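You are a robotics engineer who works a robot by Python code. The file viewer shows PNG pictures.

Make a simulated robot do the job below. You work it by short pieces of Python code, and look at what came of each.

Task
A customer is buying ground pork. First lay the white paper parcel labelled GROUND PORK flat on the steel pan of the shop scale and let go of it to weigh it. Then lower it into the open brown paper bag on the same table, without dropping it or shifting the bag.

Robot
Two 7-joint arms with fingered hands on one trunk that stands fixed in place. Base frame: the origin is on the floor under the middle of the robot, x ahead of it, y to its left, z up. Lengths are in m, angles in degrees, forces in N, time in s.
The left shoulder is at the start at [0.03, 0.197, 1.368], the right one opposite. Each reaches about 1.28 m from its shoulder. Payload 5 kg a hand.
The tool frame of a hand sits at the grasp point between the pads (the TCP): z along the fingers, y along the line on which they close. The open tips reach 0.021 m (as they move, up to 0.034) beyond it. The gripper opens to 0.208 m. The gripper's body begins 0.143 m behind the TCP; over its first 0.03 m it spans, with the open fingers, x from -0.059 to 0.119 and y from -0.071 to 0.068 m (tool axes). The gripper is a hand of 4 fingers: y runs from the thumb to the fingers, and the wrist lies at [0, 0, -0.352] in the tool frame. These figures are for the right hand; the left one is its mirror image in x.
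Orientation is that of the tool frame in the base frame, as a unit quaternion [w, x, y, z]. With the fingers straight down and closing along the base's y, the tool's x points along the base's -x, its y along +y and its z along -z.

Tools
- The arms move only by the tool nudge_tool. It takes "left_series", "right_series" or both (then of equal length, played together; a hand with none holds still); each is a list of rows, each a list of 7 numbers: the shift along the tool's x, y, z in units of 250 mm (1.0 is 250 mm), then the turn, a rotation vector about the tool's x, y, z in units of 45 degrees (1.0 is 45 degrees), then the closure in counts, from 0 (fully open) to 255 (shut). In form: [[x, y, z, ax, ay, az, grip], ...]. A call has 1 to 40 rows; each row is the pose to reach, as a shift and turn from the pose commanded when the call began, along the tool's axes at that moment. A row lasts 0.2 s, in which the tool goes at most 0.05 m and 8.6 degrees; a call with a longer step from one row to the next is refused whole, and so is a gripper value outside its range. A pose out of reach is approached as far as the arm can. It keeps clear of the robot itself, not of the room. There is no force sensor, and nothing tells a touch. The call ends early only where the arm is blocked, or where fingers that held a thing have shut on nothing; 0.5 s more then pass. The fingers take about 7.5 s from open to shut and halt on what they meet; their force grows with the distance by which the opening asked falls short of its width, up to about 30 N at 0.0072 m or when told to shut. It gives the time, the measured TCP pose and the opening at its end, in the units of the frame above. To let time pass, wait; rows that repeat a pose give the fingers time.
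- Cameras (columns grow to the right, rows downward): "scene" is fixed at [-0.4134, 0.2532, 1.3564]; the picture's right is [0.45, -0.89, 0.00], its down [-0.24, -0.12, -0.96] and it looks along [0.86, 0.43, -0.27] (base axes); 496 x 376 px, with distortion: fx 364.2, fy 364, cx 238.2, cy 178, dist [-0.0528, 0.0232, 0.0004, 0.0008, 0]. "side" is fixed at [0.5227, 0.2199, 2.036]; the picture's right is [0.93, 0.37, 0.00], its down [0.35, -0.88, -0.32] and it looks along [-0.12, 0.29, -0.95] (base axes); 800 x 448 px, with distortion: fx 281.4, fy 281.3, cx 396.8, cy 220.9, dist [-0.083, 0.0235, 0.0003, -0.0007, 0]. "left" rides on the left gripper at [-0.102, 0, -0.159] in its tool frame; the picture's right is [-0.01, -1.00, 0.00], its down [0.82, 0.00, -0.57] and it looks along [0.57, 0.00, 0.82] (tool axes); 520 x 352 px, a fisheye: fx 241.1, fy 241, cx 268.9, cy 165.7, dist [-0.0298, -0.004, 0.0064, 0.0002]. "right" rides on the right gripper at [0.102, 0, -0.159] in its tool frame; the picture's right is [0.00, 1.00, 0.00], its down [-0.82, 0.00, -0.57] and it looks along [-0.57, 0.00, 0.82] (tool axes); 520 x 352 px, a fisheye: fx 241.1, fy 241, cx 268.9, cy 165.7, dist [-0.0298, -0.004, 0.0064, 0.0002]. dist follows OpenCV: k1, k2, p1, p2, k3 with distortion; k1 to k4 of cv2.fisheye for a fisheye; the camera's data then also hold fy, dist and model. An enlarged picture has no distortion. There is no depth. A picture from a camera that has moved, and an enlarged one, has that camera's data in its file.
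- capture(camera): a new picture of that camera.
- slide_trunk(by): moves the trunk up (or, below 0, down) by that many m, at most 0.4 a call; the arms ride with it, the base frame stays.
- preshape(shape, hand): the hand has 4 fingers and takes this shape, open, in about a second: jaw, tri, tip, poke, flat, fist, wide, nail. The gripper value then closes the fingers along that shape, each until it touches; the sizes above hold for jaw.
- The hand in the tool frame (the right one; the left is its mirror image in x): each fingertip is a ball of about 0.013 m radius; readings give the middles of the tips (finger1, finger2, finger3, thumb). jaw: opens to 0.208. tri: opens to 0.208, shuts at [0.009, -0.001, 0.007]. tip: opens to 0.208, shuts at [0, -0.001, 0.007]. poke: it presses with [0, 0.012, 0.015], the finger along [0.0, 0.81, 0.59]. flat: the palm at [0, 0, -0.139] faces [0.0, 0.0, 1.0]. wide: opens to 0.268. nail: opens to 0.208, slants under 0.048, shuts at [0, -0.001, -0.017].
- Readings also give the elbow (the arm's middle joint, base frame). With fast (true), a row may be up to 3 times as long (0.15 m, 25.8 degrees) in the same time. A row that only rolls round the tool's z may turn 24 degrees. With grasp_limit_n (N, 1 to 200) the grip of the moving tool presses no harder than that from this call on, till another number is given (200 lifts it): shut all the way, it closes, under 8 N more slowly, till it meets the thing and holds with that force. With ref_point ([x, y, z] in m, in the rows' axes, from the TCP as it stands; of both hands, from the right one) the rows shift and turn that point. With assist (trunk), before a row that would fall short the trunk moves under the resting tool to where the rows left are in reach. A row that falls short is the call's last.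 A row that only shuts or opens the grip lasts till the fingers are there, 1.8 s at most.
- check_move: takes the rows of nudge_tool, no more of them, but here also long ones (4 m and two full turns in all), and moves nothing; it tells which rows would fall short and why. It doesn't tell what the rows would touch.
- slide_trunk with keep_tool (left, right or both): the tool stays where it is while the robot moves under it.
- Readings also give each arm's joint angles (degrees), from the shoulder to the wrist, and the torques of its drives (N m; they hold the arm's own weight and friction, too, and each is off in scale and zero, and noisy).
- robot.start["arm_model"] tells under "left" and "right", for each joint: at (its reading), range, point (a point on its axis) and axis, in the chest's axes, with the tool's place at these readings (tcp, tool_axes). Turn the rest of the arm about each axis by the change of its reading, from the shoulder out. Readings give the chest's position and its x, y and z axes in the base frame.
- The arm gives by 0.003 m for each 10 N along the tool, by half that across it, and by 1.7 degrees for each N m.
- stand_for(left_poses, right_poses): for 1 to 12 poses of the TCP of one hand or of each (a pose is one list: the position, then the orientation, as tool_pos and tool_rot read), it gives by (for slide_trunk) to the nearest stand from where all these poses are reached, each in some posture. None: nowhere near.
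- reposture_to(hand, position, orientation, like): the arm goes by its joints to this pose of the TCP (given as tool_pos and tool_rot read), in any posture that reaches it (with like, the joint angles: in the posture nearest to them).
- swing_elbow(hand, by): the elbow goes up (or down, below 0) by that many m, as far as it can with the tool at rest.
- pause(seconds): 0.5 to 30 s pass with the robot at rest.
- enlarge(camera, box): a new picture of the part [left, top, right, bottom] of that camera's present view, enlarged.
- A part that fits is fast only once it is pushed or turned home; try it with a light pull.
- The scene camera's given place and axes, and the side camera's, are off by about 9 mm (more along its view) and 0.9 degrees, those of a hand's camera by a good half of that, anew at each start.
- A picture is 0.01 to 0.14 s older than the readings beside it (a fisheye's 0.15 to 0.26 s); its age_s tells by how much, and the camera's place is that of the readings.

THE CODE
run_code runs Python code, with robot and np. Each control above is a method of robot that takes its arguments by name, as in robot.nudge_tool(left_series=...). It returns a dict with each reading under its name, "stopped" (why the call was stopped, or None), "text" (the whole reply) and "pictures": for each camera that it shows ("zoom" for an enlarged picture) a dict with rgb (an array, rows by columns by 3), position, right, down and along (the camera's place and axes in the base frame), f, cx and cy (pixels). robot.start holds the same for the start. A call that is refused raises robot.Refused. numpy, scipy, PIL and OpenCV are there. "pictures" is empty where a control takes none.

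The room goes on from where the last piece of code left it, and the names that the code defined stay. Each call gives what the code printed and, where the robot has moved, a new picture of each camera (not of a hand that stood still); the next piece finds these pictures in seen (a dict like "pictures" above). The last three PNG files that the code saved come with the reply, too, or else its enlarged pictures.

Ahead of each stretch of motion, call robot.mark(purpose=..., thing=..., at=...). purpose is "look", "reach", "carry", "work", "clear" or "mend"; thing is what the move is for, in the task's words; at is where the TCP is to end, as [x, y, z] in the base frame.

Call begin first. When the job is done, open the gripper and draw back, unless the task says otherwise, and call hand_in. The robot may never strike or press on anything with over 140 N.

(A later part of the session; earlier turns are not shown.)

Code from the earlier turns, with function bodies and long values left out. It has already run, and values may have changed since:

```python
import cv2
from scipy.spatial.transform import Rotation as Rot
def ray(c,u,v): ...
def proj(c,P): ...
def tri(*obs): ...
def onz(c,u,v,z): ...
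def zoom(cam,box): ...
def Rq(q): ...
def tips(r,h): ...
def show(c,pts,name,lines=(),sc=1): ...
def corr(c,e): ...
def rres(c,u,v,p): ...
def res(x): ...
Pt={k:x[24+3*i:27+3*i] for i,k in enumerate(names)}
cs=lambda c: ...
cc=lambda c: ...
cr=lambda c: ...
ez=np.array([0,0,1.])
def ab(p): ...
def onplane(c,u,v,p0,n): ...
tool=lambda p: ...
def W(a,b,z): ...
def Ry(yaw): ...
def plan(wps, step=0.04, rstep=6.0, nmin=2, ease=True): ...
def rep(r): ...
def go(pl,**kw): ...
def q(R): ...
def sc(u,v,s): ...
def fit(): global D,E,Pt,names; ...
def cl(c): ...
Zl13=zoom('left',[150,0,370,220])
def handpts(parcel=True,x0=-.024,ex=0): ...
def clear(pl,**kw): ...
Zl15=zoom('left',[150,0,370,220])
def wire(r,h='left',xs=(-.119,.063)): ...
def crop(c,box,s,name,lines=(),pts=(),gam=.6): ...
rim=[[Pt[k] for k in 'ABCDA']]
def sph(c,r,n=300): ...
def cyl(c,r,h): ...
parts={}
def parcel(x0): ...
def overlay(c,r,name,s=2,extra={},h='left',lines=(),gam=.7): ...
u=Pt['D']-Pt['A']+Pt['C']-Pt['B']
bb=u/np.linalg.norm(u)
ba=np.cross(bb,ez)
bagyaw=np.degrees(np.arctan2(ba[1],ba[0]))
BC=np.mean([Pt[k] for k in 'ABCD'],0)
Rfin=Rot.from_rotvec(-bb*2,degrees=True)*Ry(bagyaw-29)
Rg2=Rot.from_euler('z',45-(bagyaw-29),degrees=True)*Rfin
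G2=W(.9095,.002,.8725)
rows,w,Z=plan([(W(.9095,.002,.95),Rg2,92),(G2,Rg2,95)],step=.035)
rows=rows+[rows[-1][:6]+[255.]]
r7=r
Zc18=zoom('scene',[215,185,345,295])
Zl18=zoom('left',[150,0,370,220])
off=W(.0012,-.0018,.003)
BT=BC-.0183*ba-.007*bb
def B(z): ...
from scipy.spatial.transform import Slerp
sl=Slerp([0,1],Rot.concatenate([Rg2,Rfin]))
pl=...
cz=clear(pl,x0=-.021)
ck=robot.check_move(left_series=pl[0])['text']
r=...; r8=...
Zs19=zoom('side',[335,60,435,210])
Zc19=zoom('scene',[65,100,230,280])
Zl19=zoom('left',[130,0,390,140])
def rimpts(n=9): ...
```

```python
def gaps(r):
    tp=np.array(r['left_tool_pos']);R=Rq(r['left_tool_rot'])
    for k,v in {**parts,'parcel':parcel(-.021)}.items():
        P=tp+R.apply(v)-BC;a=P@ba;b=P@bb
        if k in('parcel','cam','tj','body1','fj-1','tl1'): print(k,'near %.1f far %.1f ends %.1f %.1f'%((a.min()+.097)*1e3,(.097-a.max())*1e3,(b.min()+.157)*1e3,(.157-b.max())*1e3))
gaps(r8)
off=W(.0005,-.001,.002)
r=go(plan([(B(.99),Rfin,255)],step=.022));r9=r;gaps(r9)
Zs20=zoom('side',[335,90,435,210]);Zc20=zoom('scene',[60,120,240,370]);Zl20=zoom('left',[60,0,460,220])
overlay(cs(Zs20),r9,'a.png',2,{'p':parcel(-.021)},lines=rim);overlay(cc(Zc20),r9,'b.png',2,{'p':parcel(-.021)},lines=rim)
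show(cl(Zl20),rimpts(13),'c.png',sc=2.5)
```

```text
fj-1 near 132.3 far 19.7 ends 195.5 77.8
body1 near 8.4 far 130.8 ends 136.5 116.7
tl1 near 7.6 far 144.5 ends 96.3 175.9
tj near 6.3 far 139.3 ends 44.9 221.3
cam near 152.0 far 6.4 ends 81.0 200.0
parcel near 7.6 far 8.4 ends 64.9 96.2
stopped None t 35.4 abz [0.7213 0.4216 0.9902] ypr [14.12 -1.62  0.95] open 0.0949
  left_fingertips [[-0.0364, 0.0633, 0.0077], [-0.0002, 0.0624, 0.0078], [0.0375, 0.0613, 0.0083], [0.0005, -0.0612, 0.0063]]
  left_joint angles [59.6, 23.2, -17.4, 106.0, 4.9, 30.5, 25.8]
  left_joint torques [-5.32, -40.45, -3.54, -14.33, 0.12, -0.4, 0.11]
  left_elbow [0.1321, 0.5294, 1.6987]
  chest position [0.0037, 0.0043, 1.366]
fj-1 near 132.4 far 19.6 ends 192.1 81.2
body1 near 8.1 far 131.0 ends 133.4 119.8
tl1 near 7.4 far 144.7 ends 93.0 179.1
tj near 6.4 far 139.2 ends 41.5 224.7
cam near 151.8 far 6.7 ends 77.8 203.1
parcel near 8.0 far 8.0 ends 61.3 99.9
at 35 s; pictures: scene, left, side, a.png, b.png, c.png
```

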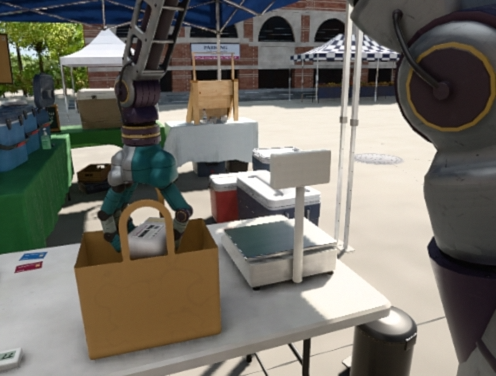

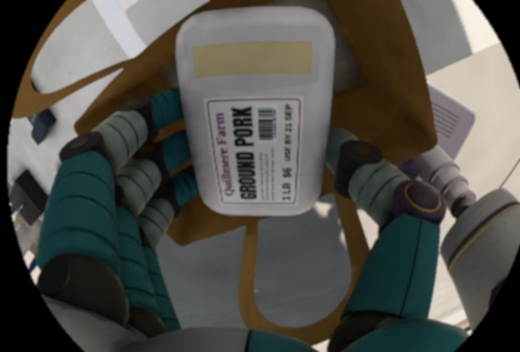

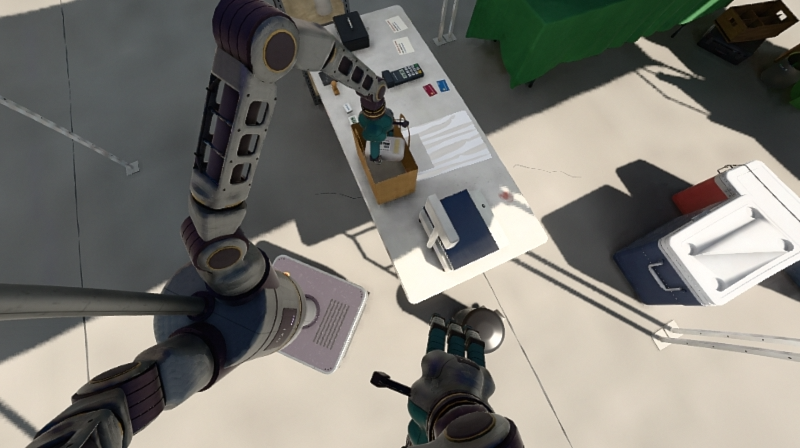

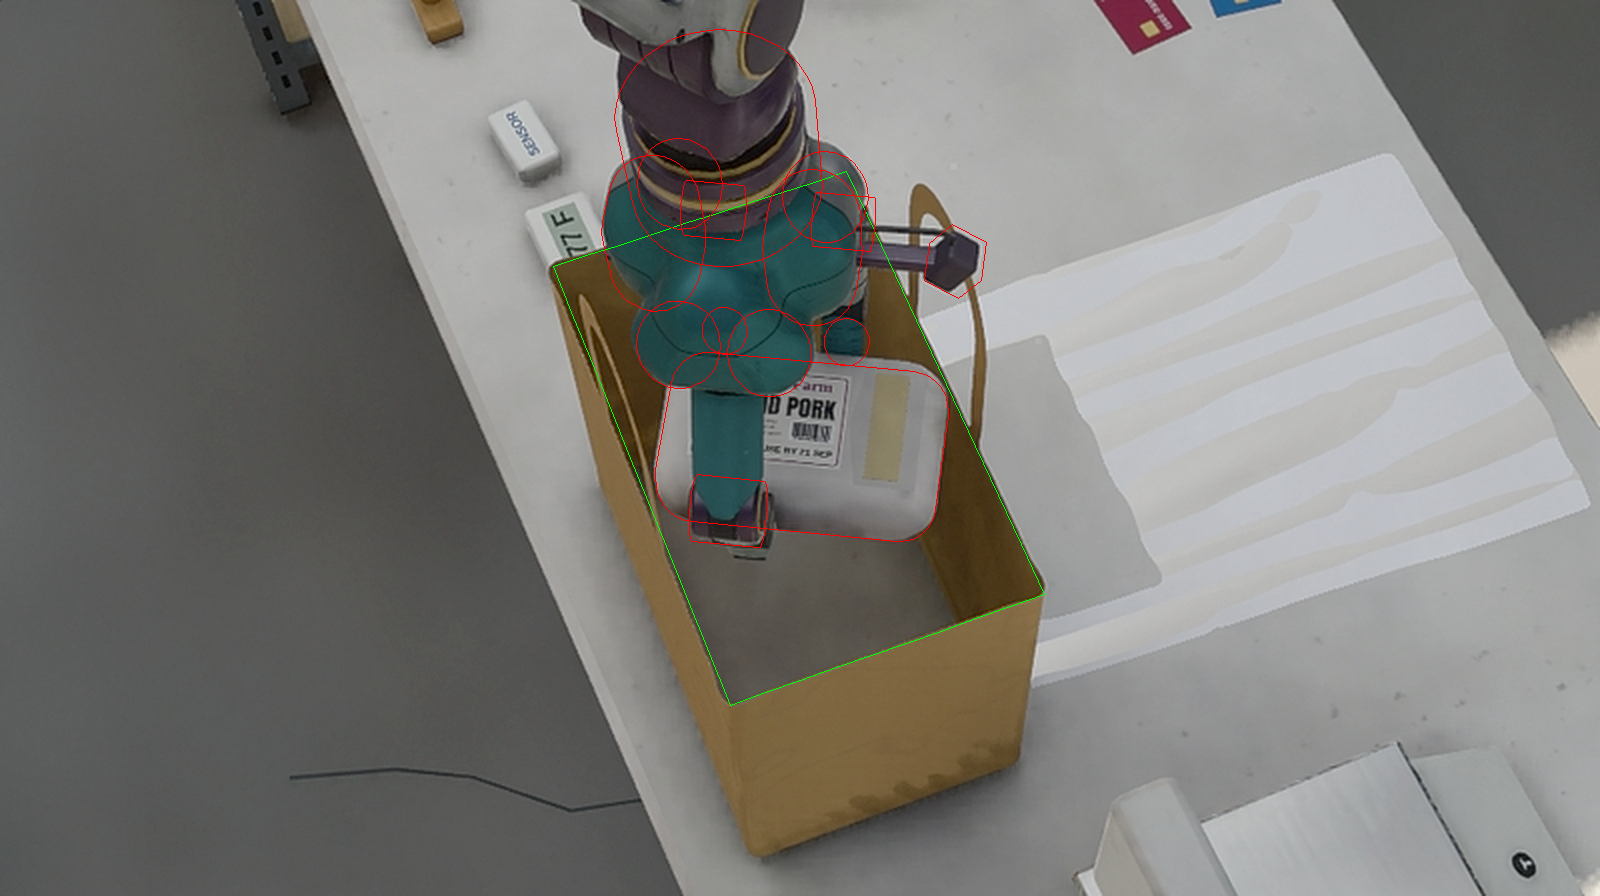

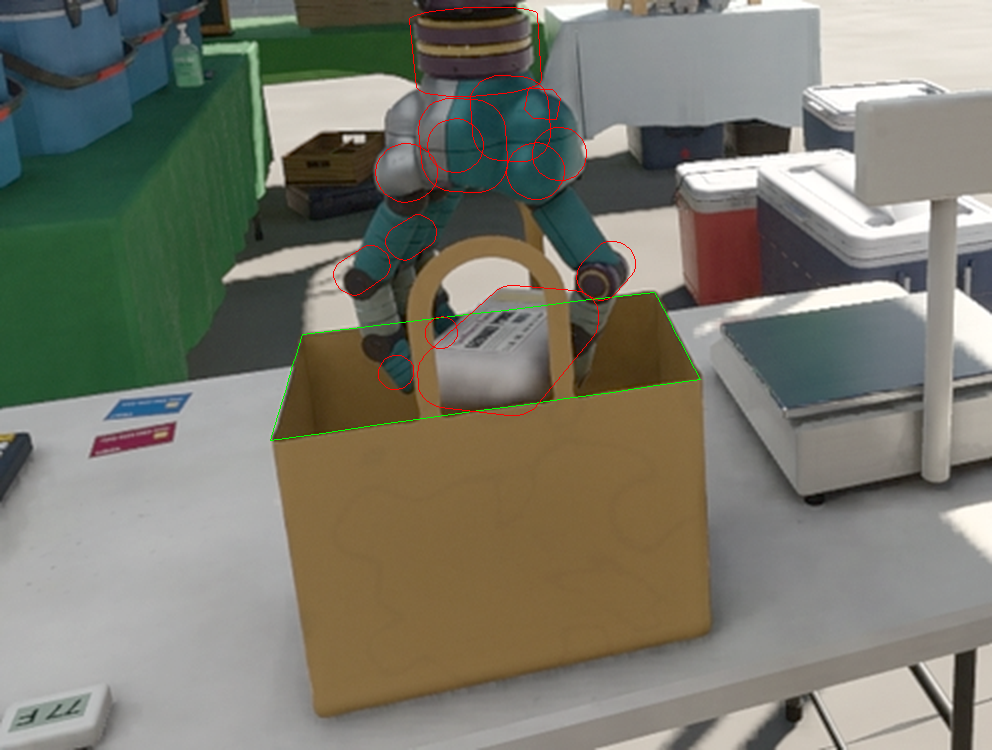

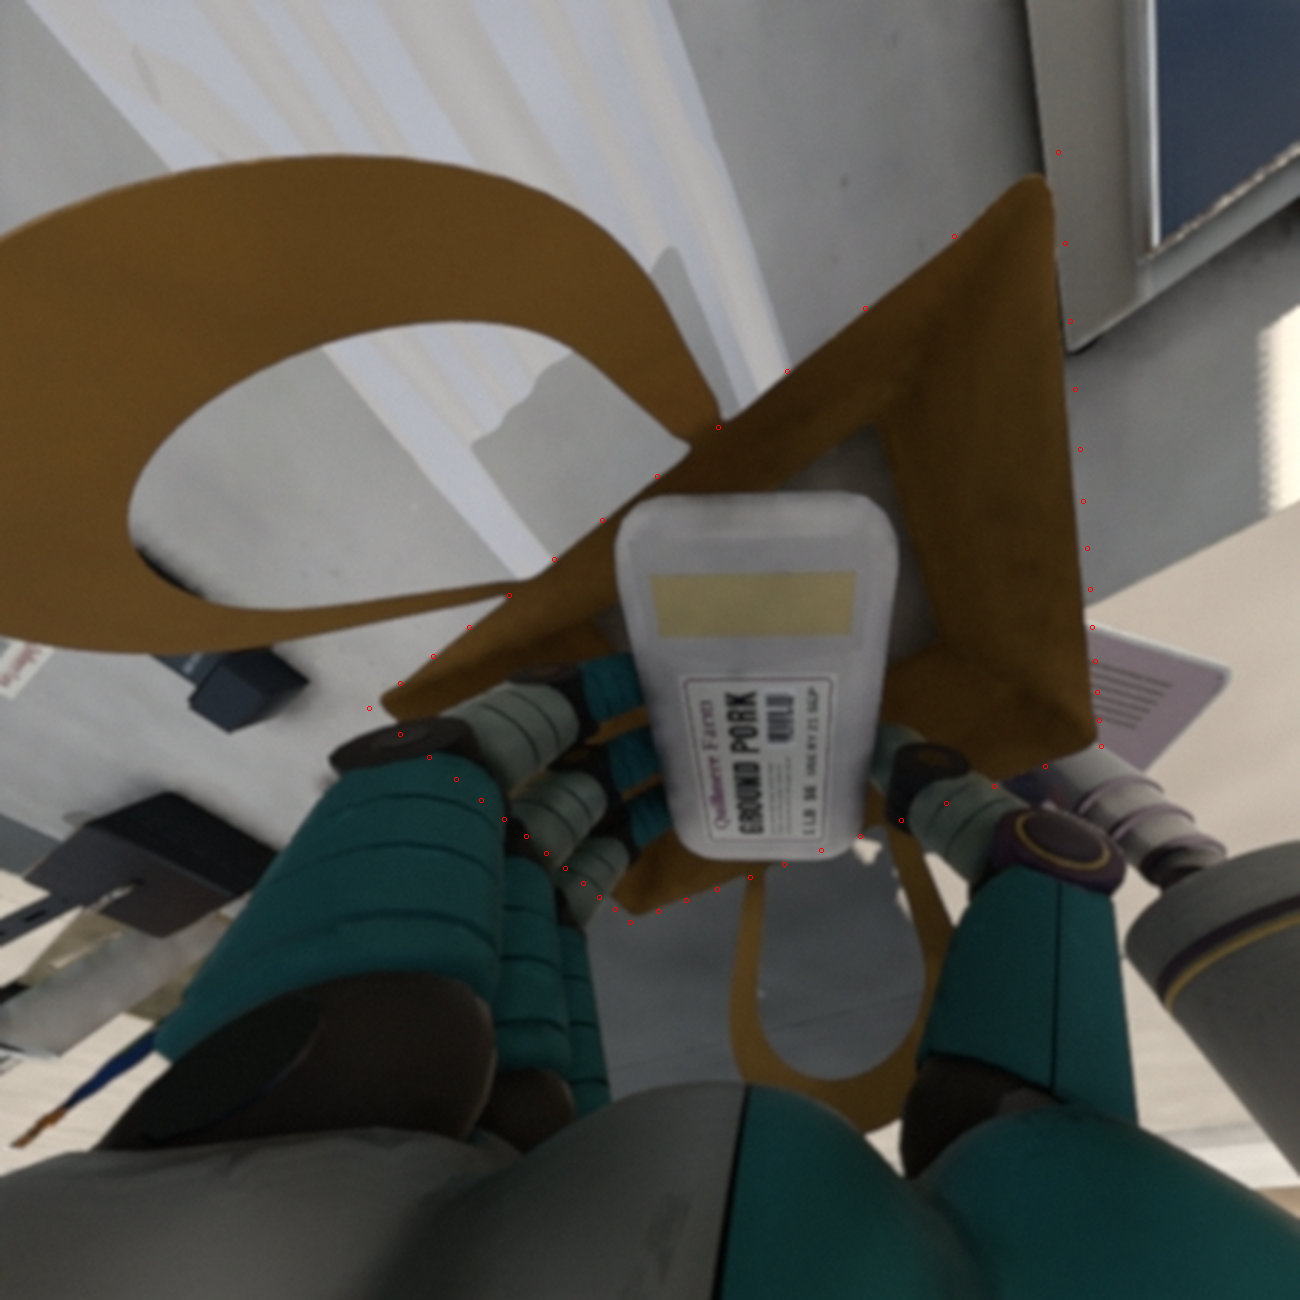

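```python
off=W(-.0003,-.002,.002)
r=go(plan([(B(.815),Rfin,255)],step=.02));r10=r;gaps(r10)
Zs21=zoom('side',[335,90,435,210]);Zc21=zoom('scene',[60,120,240,370]);Zl21=zoom('left',[60,0,460,220])
overlay(cs(Zs21),r10,'a.png',2,{'p':parcel(-.021)},lines=rim);show(cc(Zc21),[],'b.png',sc=2,lines=rim)
crop(cl(Zl21),(0,0,520,520),2,'c.png')
None
```

```text
stopped None t 38.1 abz [0.7211 0.4234 0.8143] ypr [14.12 -1.65  1.18] open 0.0949
  left_fingertips [[-0.0364, 0.0633, 0.0077], [-0.0002, 0.0624, 0.0078], [0.0375, 0.0613, 0.0083], [0.0005, -0.0612, 0.0063]]
  left_joint angles [66.4, 40.8, -11.7, 100.8, 10.5, 17.8, 20.6]
  left_joint torques [-4.88, -44.46, -4.46, -9.98, 0.21, -0.33, 0.3]
  left_elbow [0.1607, 0.6101, 1.5736]
  chest position [0.0037, 0.0045, 1.3661]
fj-1 near 131.9 far 20.1 ends 193.6 79.7
body1 near 7.4 far 131.7 ends 134.5 118.7
tl1 near 6.7 far 145.4 ends 94.3 177.9
tj near 5.9 far 139.7 ends 43.0 223.2
cam near 151.1 far 7.4 ends 79.0 202.0
parcel near 7.7 far 8.3 ends 63.0 98.1
at 38 s; pictures: scene, left, side, a.png, b.png, c.png
```

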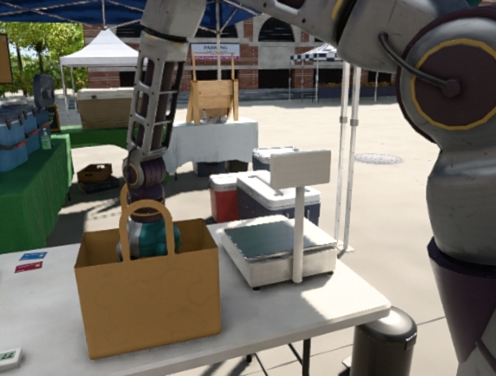

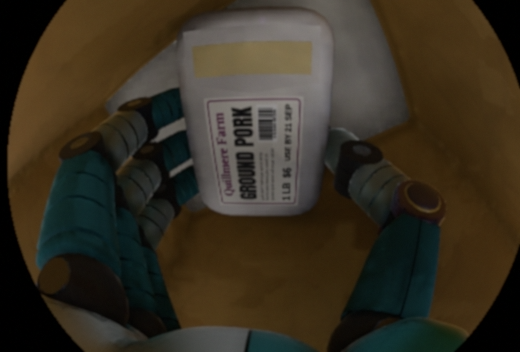

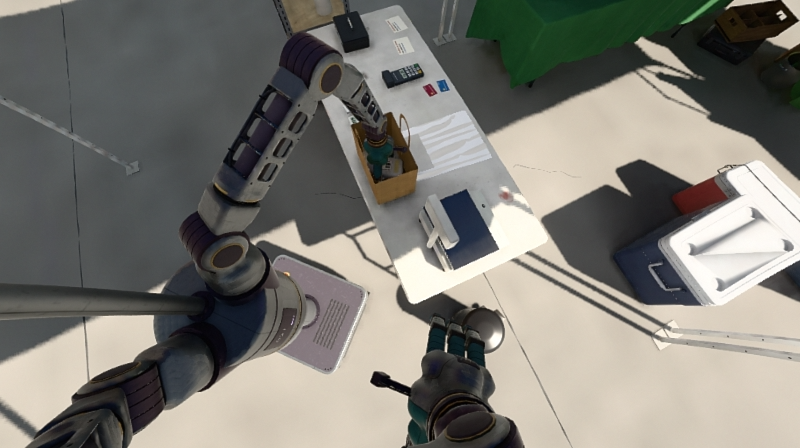

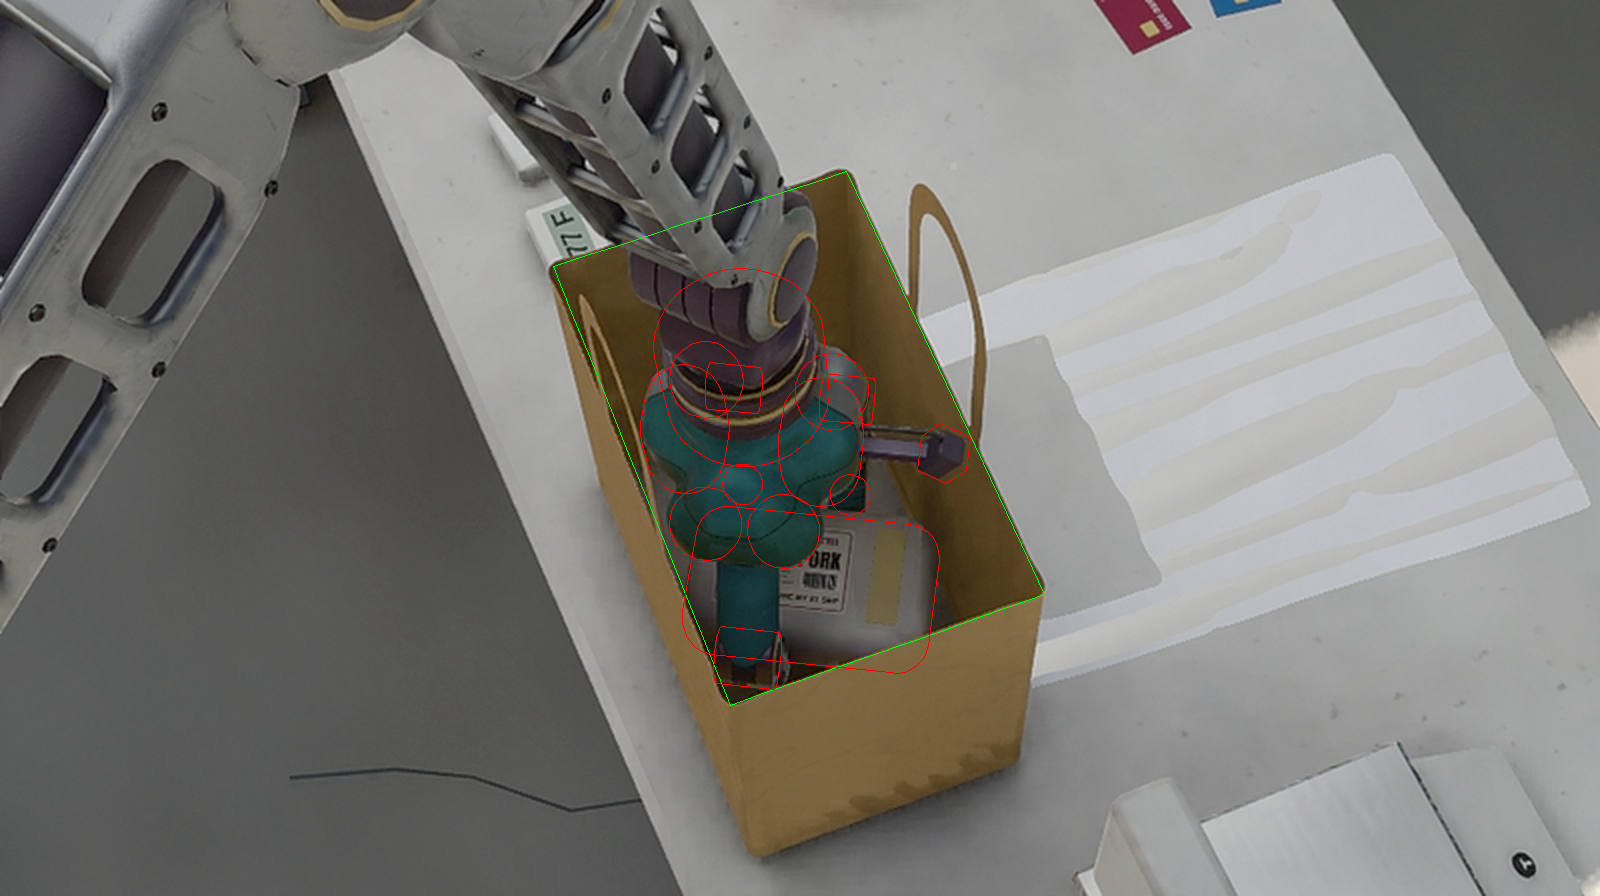

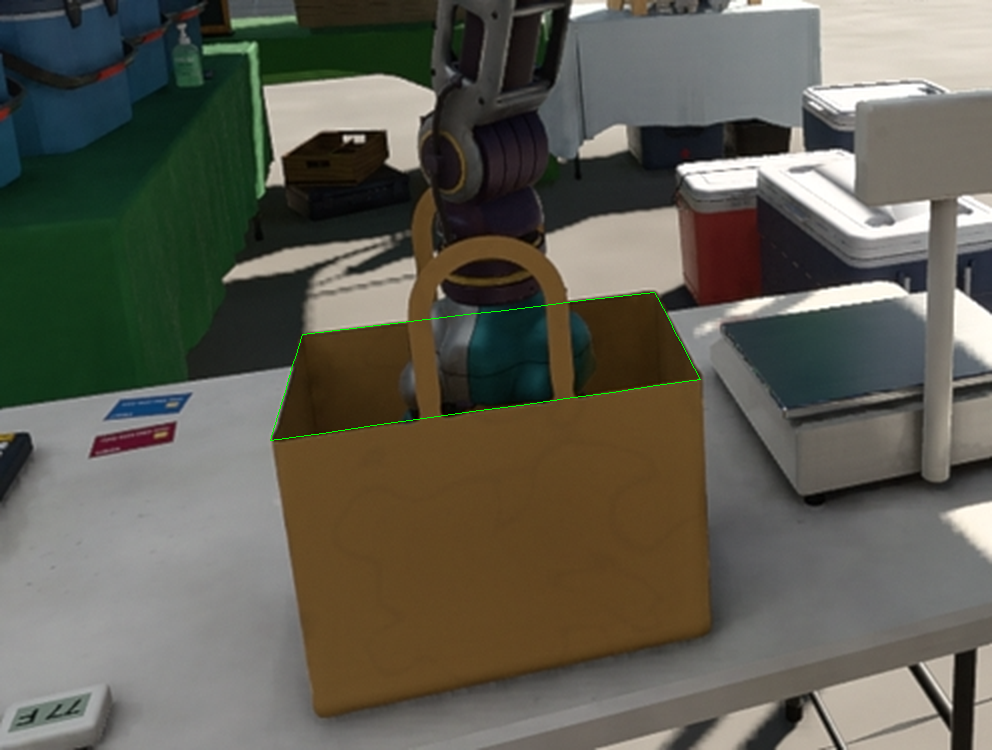

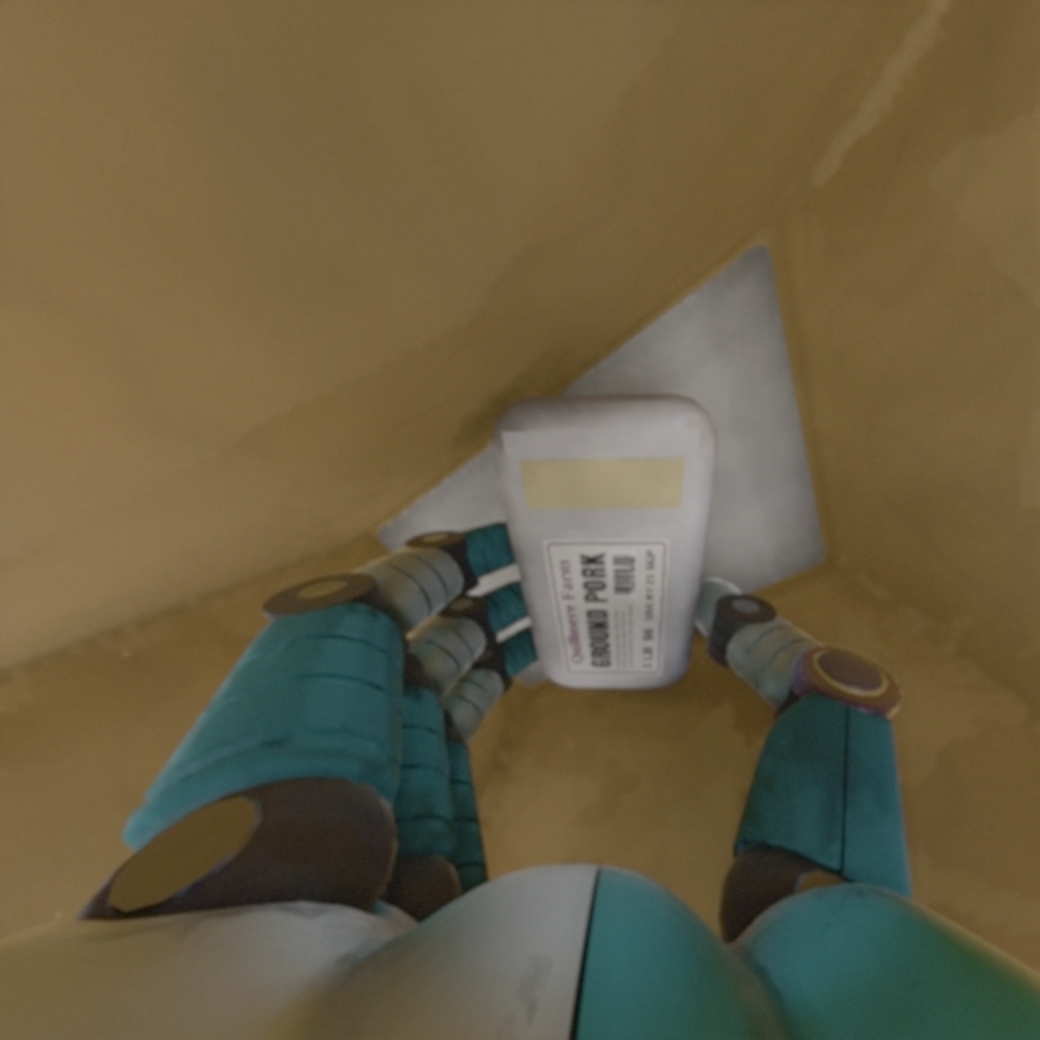

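```python
off=W(-.001,-.002,.002)
r=go(plan([(B(.772),Rfin,255)],step=.009));r11=r;gaps(r11)
Zs22=zoom('side',[335,90,435,210]);Zc22=zoom('scene',[60,120,240,370]);Zl22=zoom('left',[150,0,370,220])
overlay(cs(Zs22),r11,'a.png',1.5,{'p':parcel(-.021)},lines=rim);show(cc(Zc22),[],'b.png',sc=2,lines=rim)
c=cl(Zl22);c['rgb']=(255*(np.asarray(c['rgb'])/255.)**.6).astype(np.uint8);show(c,[],'c.png',sc=1.6)
```

```text
stopped None t 40.1 abz [0.7246 0.4243 0.7711] ypr [14.12 -1.65  1.18] open 0.0949
  left_fingertips [[-0.0364, 0.0633, 0.0077], [-0.0002, 0.0624, 0.0078], [0.0375, 0.0613, 0.0083], [0.0005, -0.0612, 0.0063]]
  left_joint angles [67.6, 45.5, -10.6, 97.8, 11.1, 16.0, 20.0]
  left_joint torques [-6.66, -46.07, -3.38, -8.4, 0.15, -0.34, 0.45]
  left_elbow [0.165, 0.6284, 1.5355]
  chest position [0.0037, 0.0046, 1.3661]
fj-1 near 135.4 far 16.6 ends 194.5 78.7
body1 near 10.9 far 128.2 ends 135.5 117.7
tl1 near 10.2 far 141.9 ends 95.3 176.9
tj near 9.4 far 136.2 ends 43.9 222.2
cam near 154.6 far 3.9 ends 79.9 201.0
parcel near 11.2 far 4.8 ends 64.0 97.1
at 40 s; pictures: scene, left, side, a.png, b.png, c.png
```

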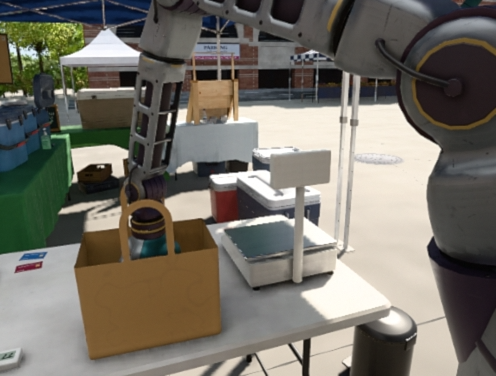

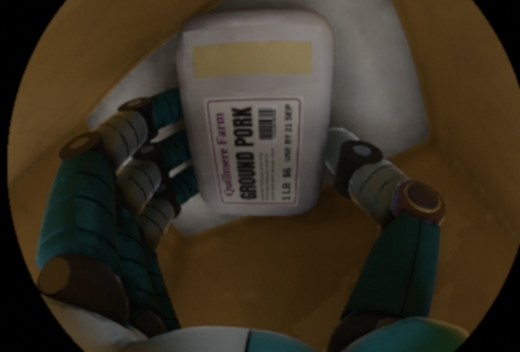

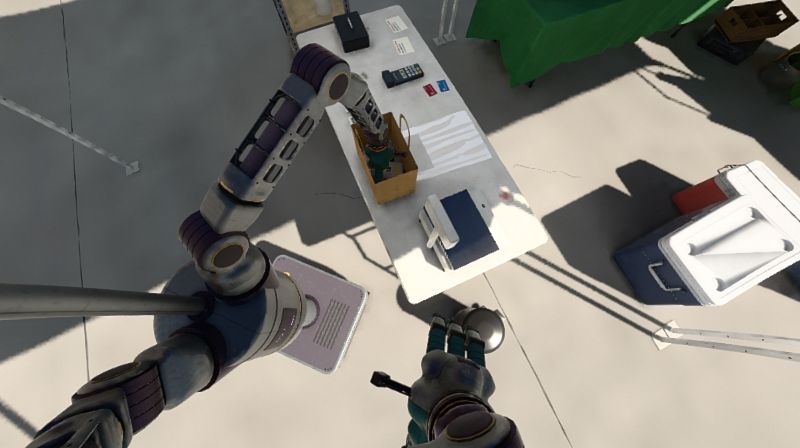

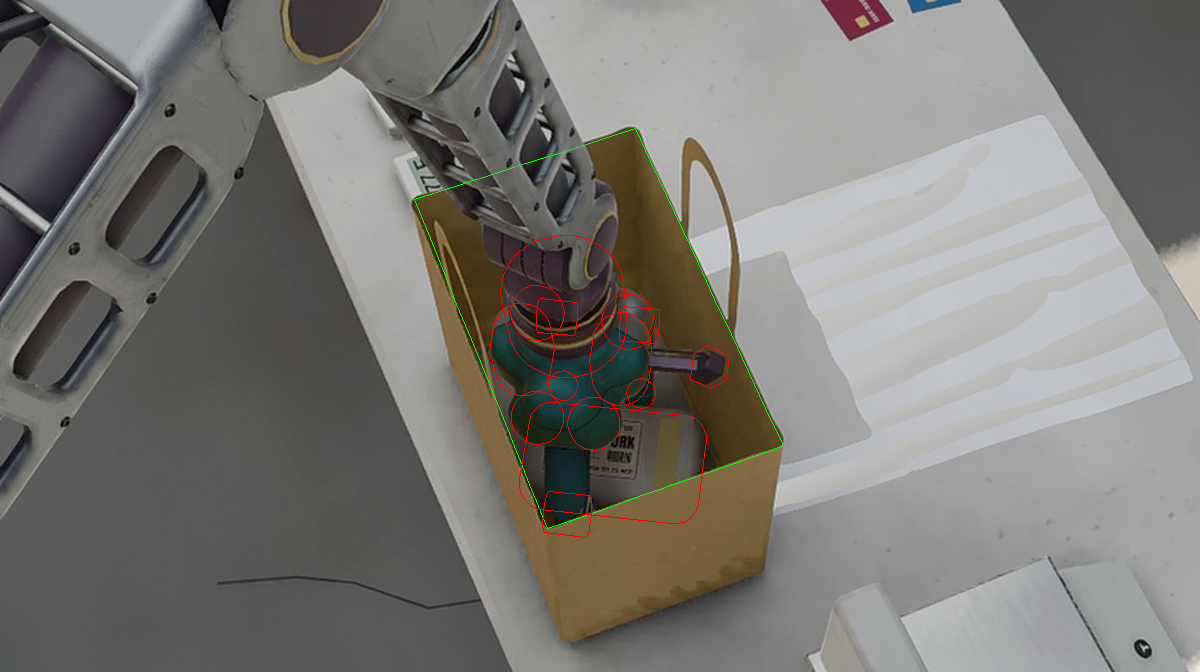

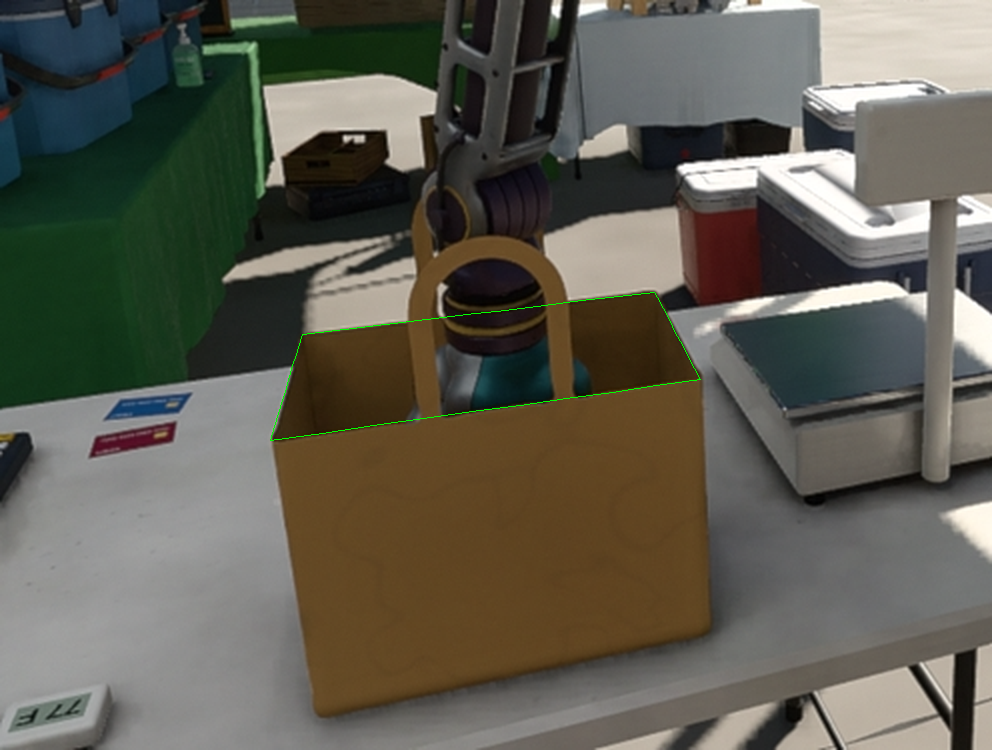

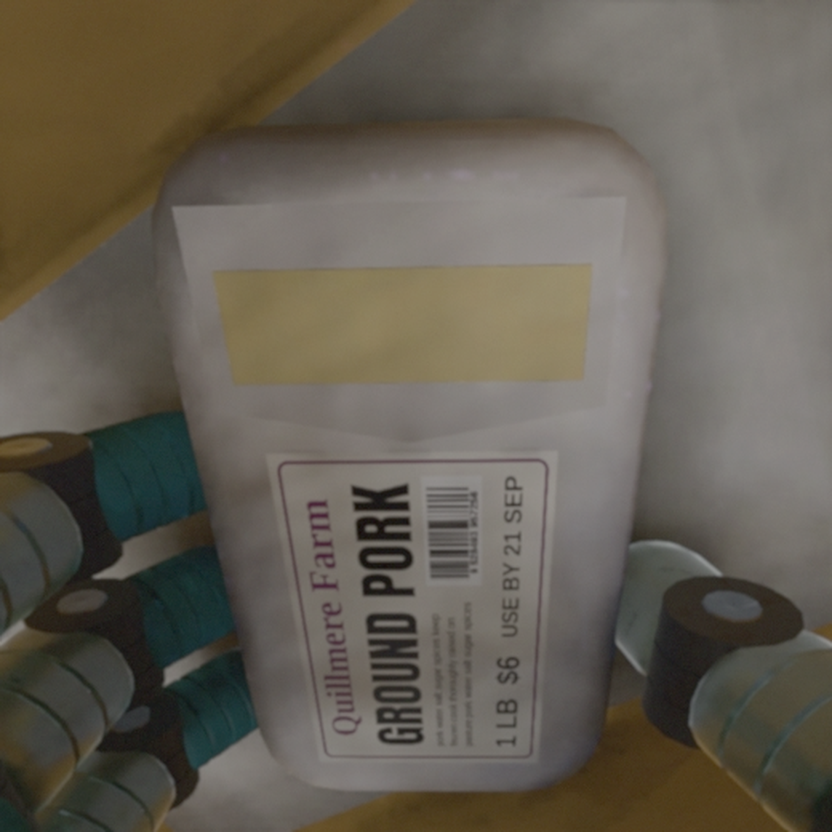

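```python
off=W(-.0005,-.002,.002)
r=go(plan([(B(.769),Rfin,255)],step=.002,ease=False));r12=r
Zl23=zoom('left',[150,0,370,220])
g=lambda c:cv2.cvtColor(np.asarray(c['rgb']).astype(np.uint8),cv2.COLOR_RGB2GRAY).astype(np.float32)[270:485,165:360]
print(cv2.phaseCorrelate(g(Zl22),g(Zl23),cv2.createHanningWindow((195,215),cv2.CV_32F)))
print(cv2.phaseCorrelate(g(Zl13),g(Zl15),cv2.createHanningWindow((195,215),cv2.CV_32F)))
```

```text
stopped None t 40.6 abz [0.7252 0.4244 0.7711] ypr [14.12 -1.76  1.17] open 0.0949
  left_fingertips [[-0.0364, 0.0633, 0.0077], [-0.0002, 0.0624, 0.0078], [0.0375, 0.0613, 0.0083], [0.0005, -0.0612, 0.0063]]
  left_joint angles [67.8, 45.6, -10.4, 97.9, 11.2, 15.7, 19.9]
  left_joint torques [-5.57, -41.73, -4.16, -7.09, -0.09, 0.19, 0.22]
  left_elbow [0.1612, 0.6233, 1.533]
  chest position [0.0036, 0.0043, 1.3662]
((-0.07936119374282669, 0.20820670689820986), 0.8820224613613552)
((0.029265681239436958, 0.9147128206475941), 0.8751319894967255)
at 41 s; pictures: scene, side, 082_zoom.png
```

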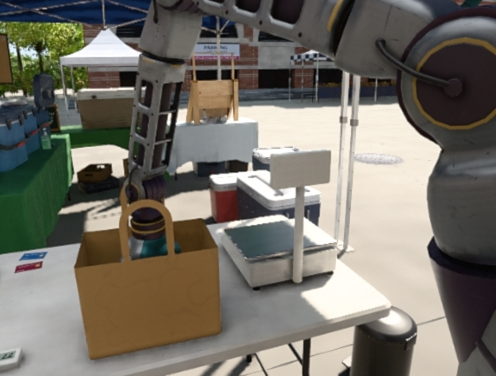

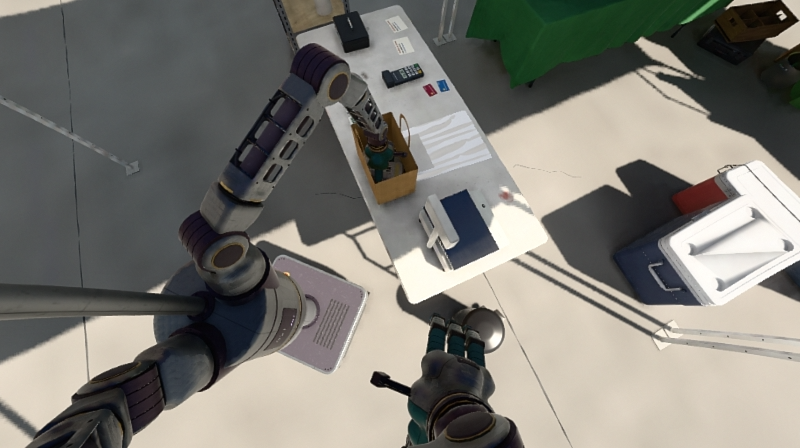

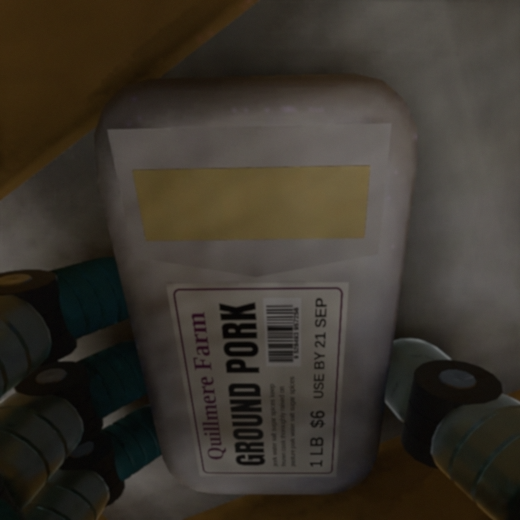

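```python
off=W(.0007,-.002,.002)
robot.mark(purpose='clear',thing='GROUND PORK parcel, let go in the brown paper bag',at=list(map(float,BT+1.24*ez)))
rows,w,Z=plan([(B(.80),Rfin,106),(B(1.16),Rfin,106),(B(1.24),Rfin,80)],step=.024)
rows=[[0,0,0,0,0,0,106.]]+[x[:6]+[min(x[6],106.)] for x in rows]
print(len(rows))
r=go((rows,w,Z));r13=r
Zs24=zoom('side',[335,90,435,210]);Zc24=zoom('scene',[60,120,240,370]);Zl24=zoom('left',[130,0,390,140])
show(cs(Zs24),[],'a.png',sc=1.5,lines=rim);show(cc(Zc24),[],'b.png',sc=2,lines=rim);show(cl(Zl24),rimpts(),'c.png',sc=1.6)
```

```text
23
stopped None t 46.7 abz [0.7211 0.4224 1.2396] ypr [14.12 -1.89  1.27] open 0.1389
  left_fingertips [[-0.0378, 0.0838, 0.0087], [0.0001, 0.0837, 0.0082], [0.0366, 0.0827, 0.0089], [0.0002, -0.0858, 0.0057]]
  left_joint angles [50.6, 3.7, -21.5, 99.3, -4.4, 56.0, 33.8]
  left_joint torques [-5.2, -31.41, 1.17, -19.23, 0.23, -0.25, 0.19]
  left_elbow [0.063, 0.4246, 1.7903]
  chest position [0.0028, 0.0042, 1.3661]
at 47 s; pictures: scene, left, side, a.png, b.png, c.png
```

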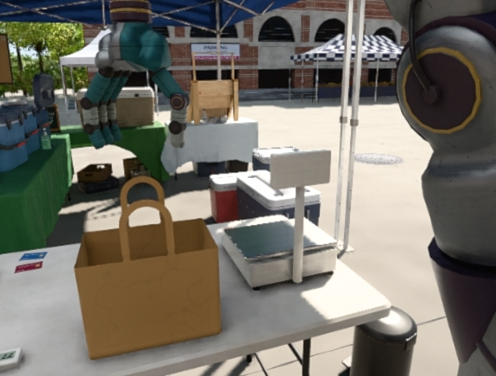

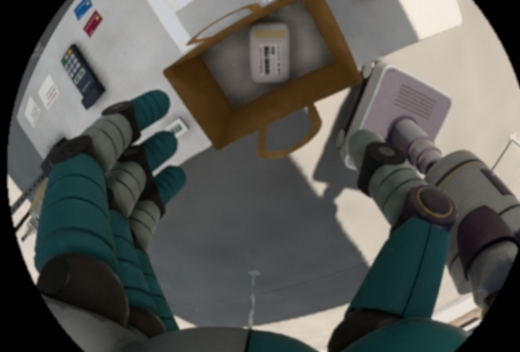

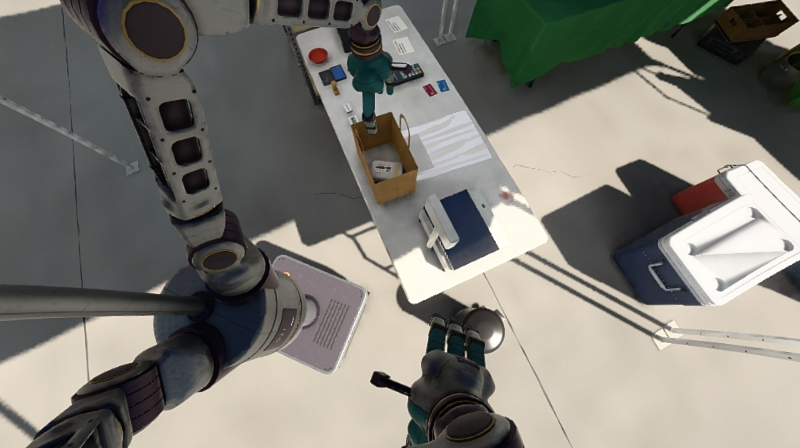

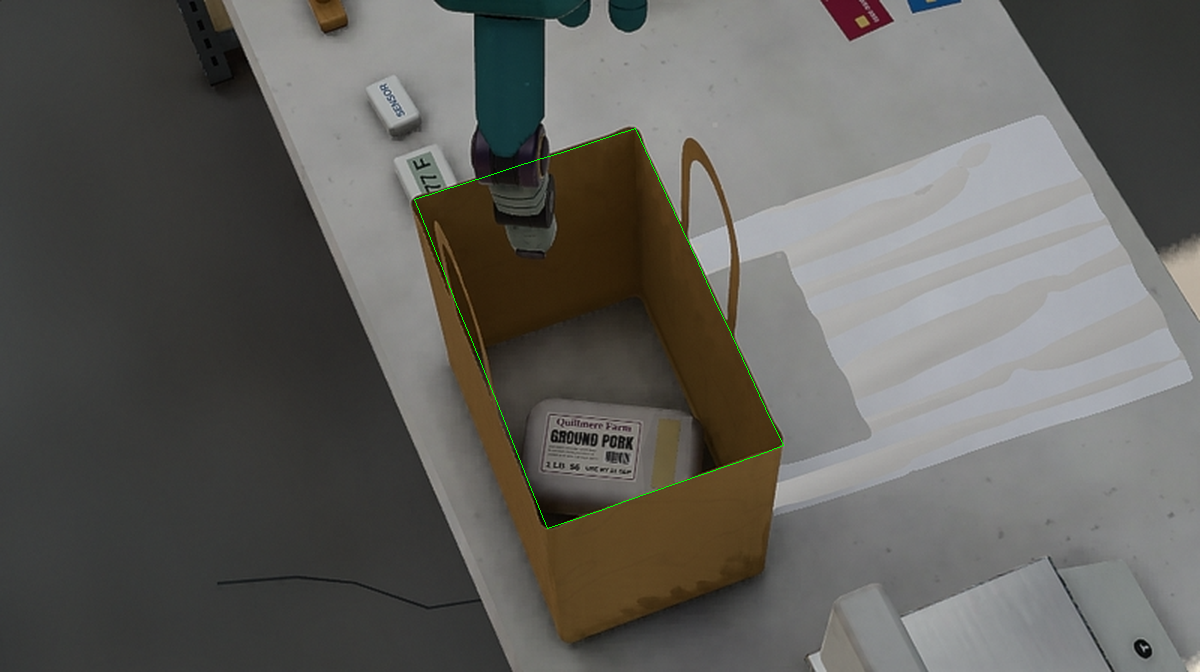

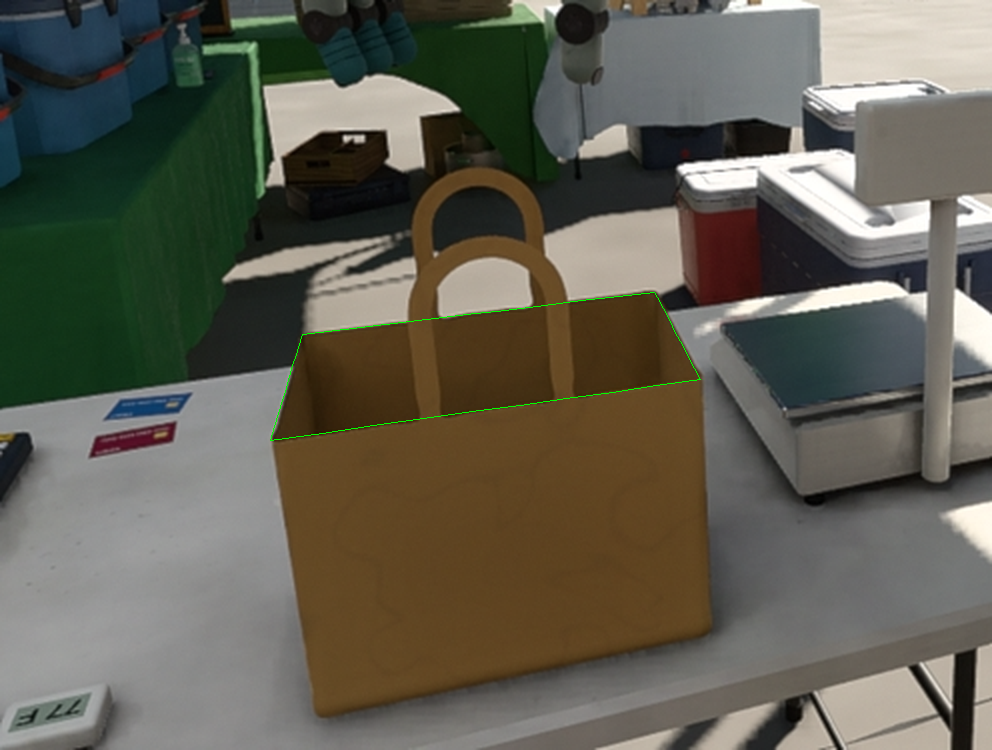

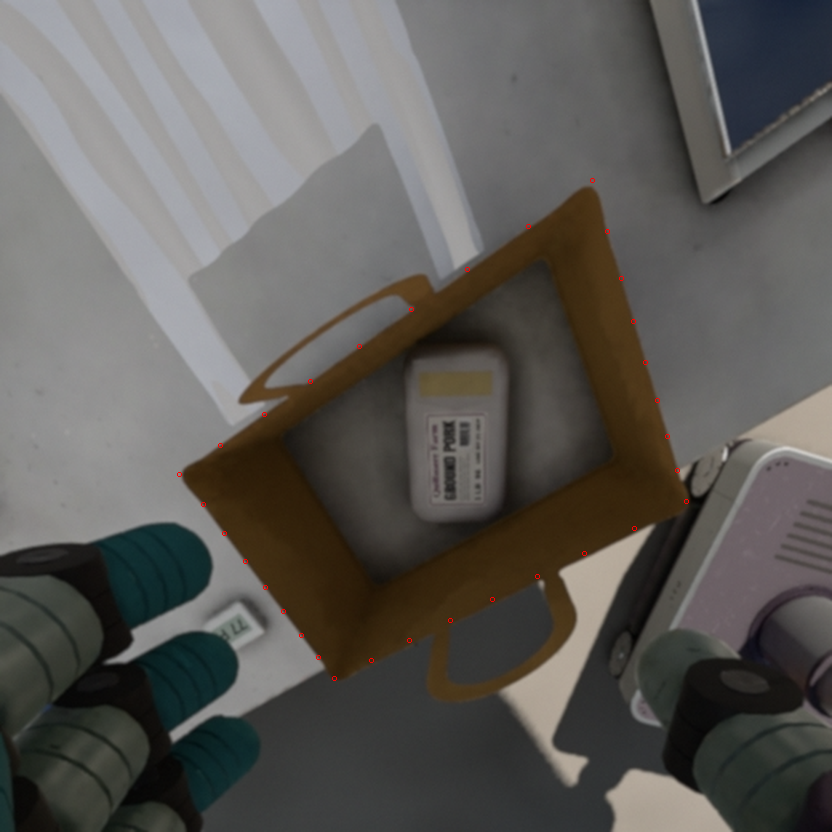

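Request:
hand_in()

```text
Handed in.
```

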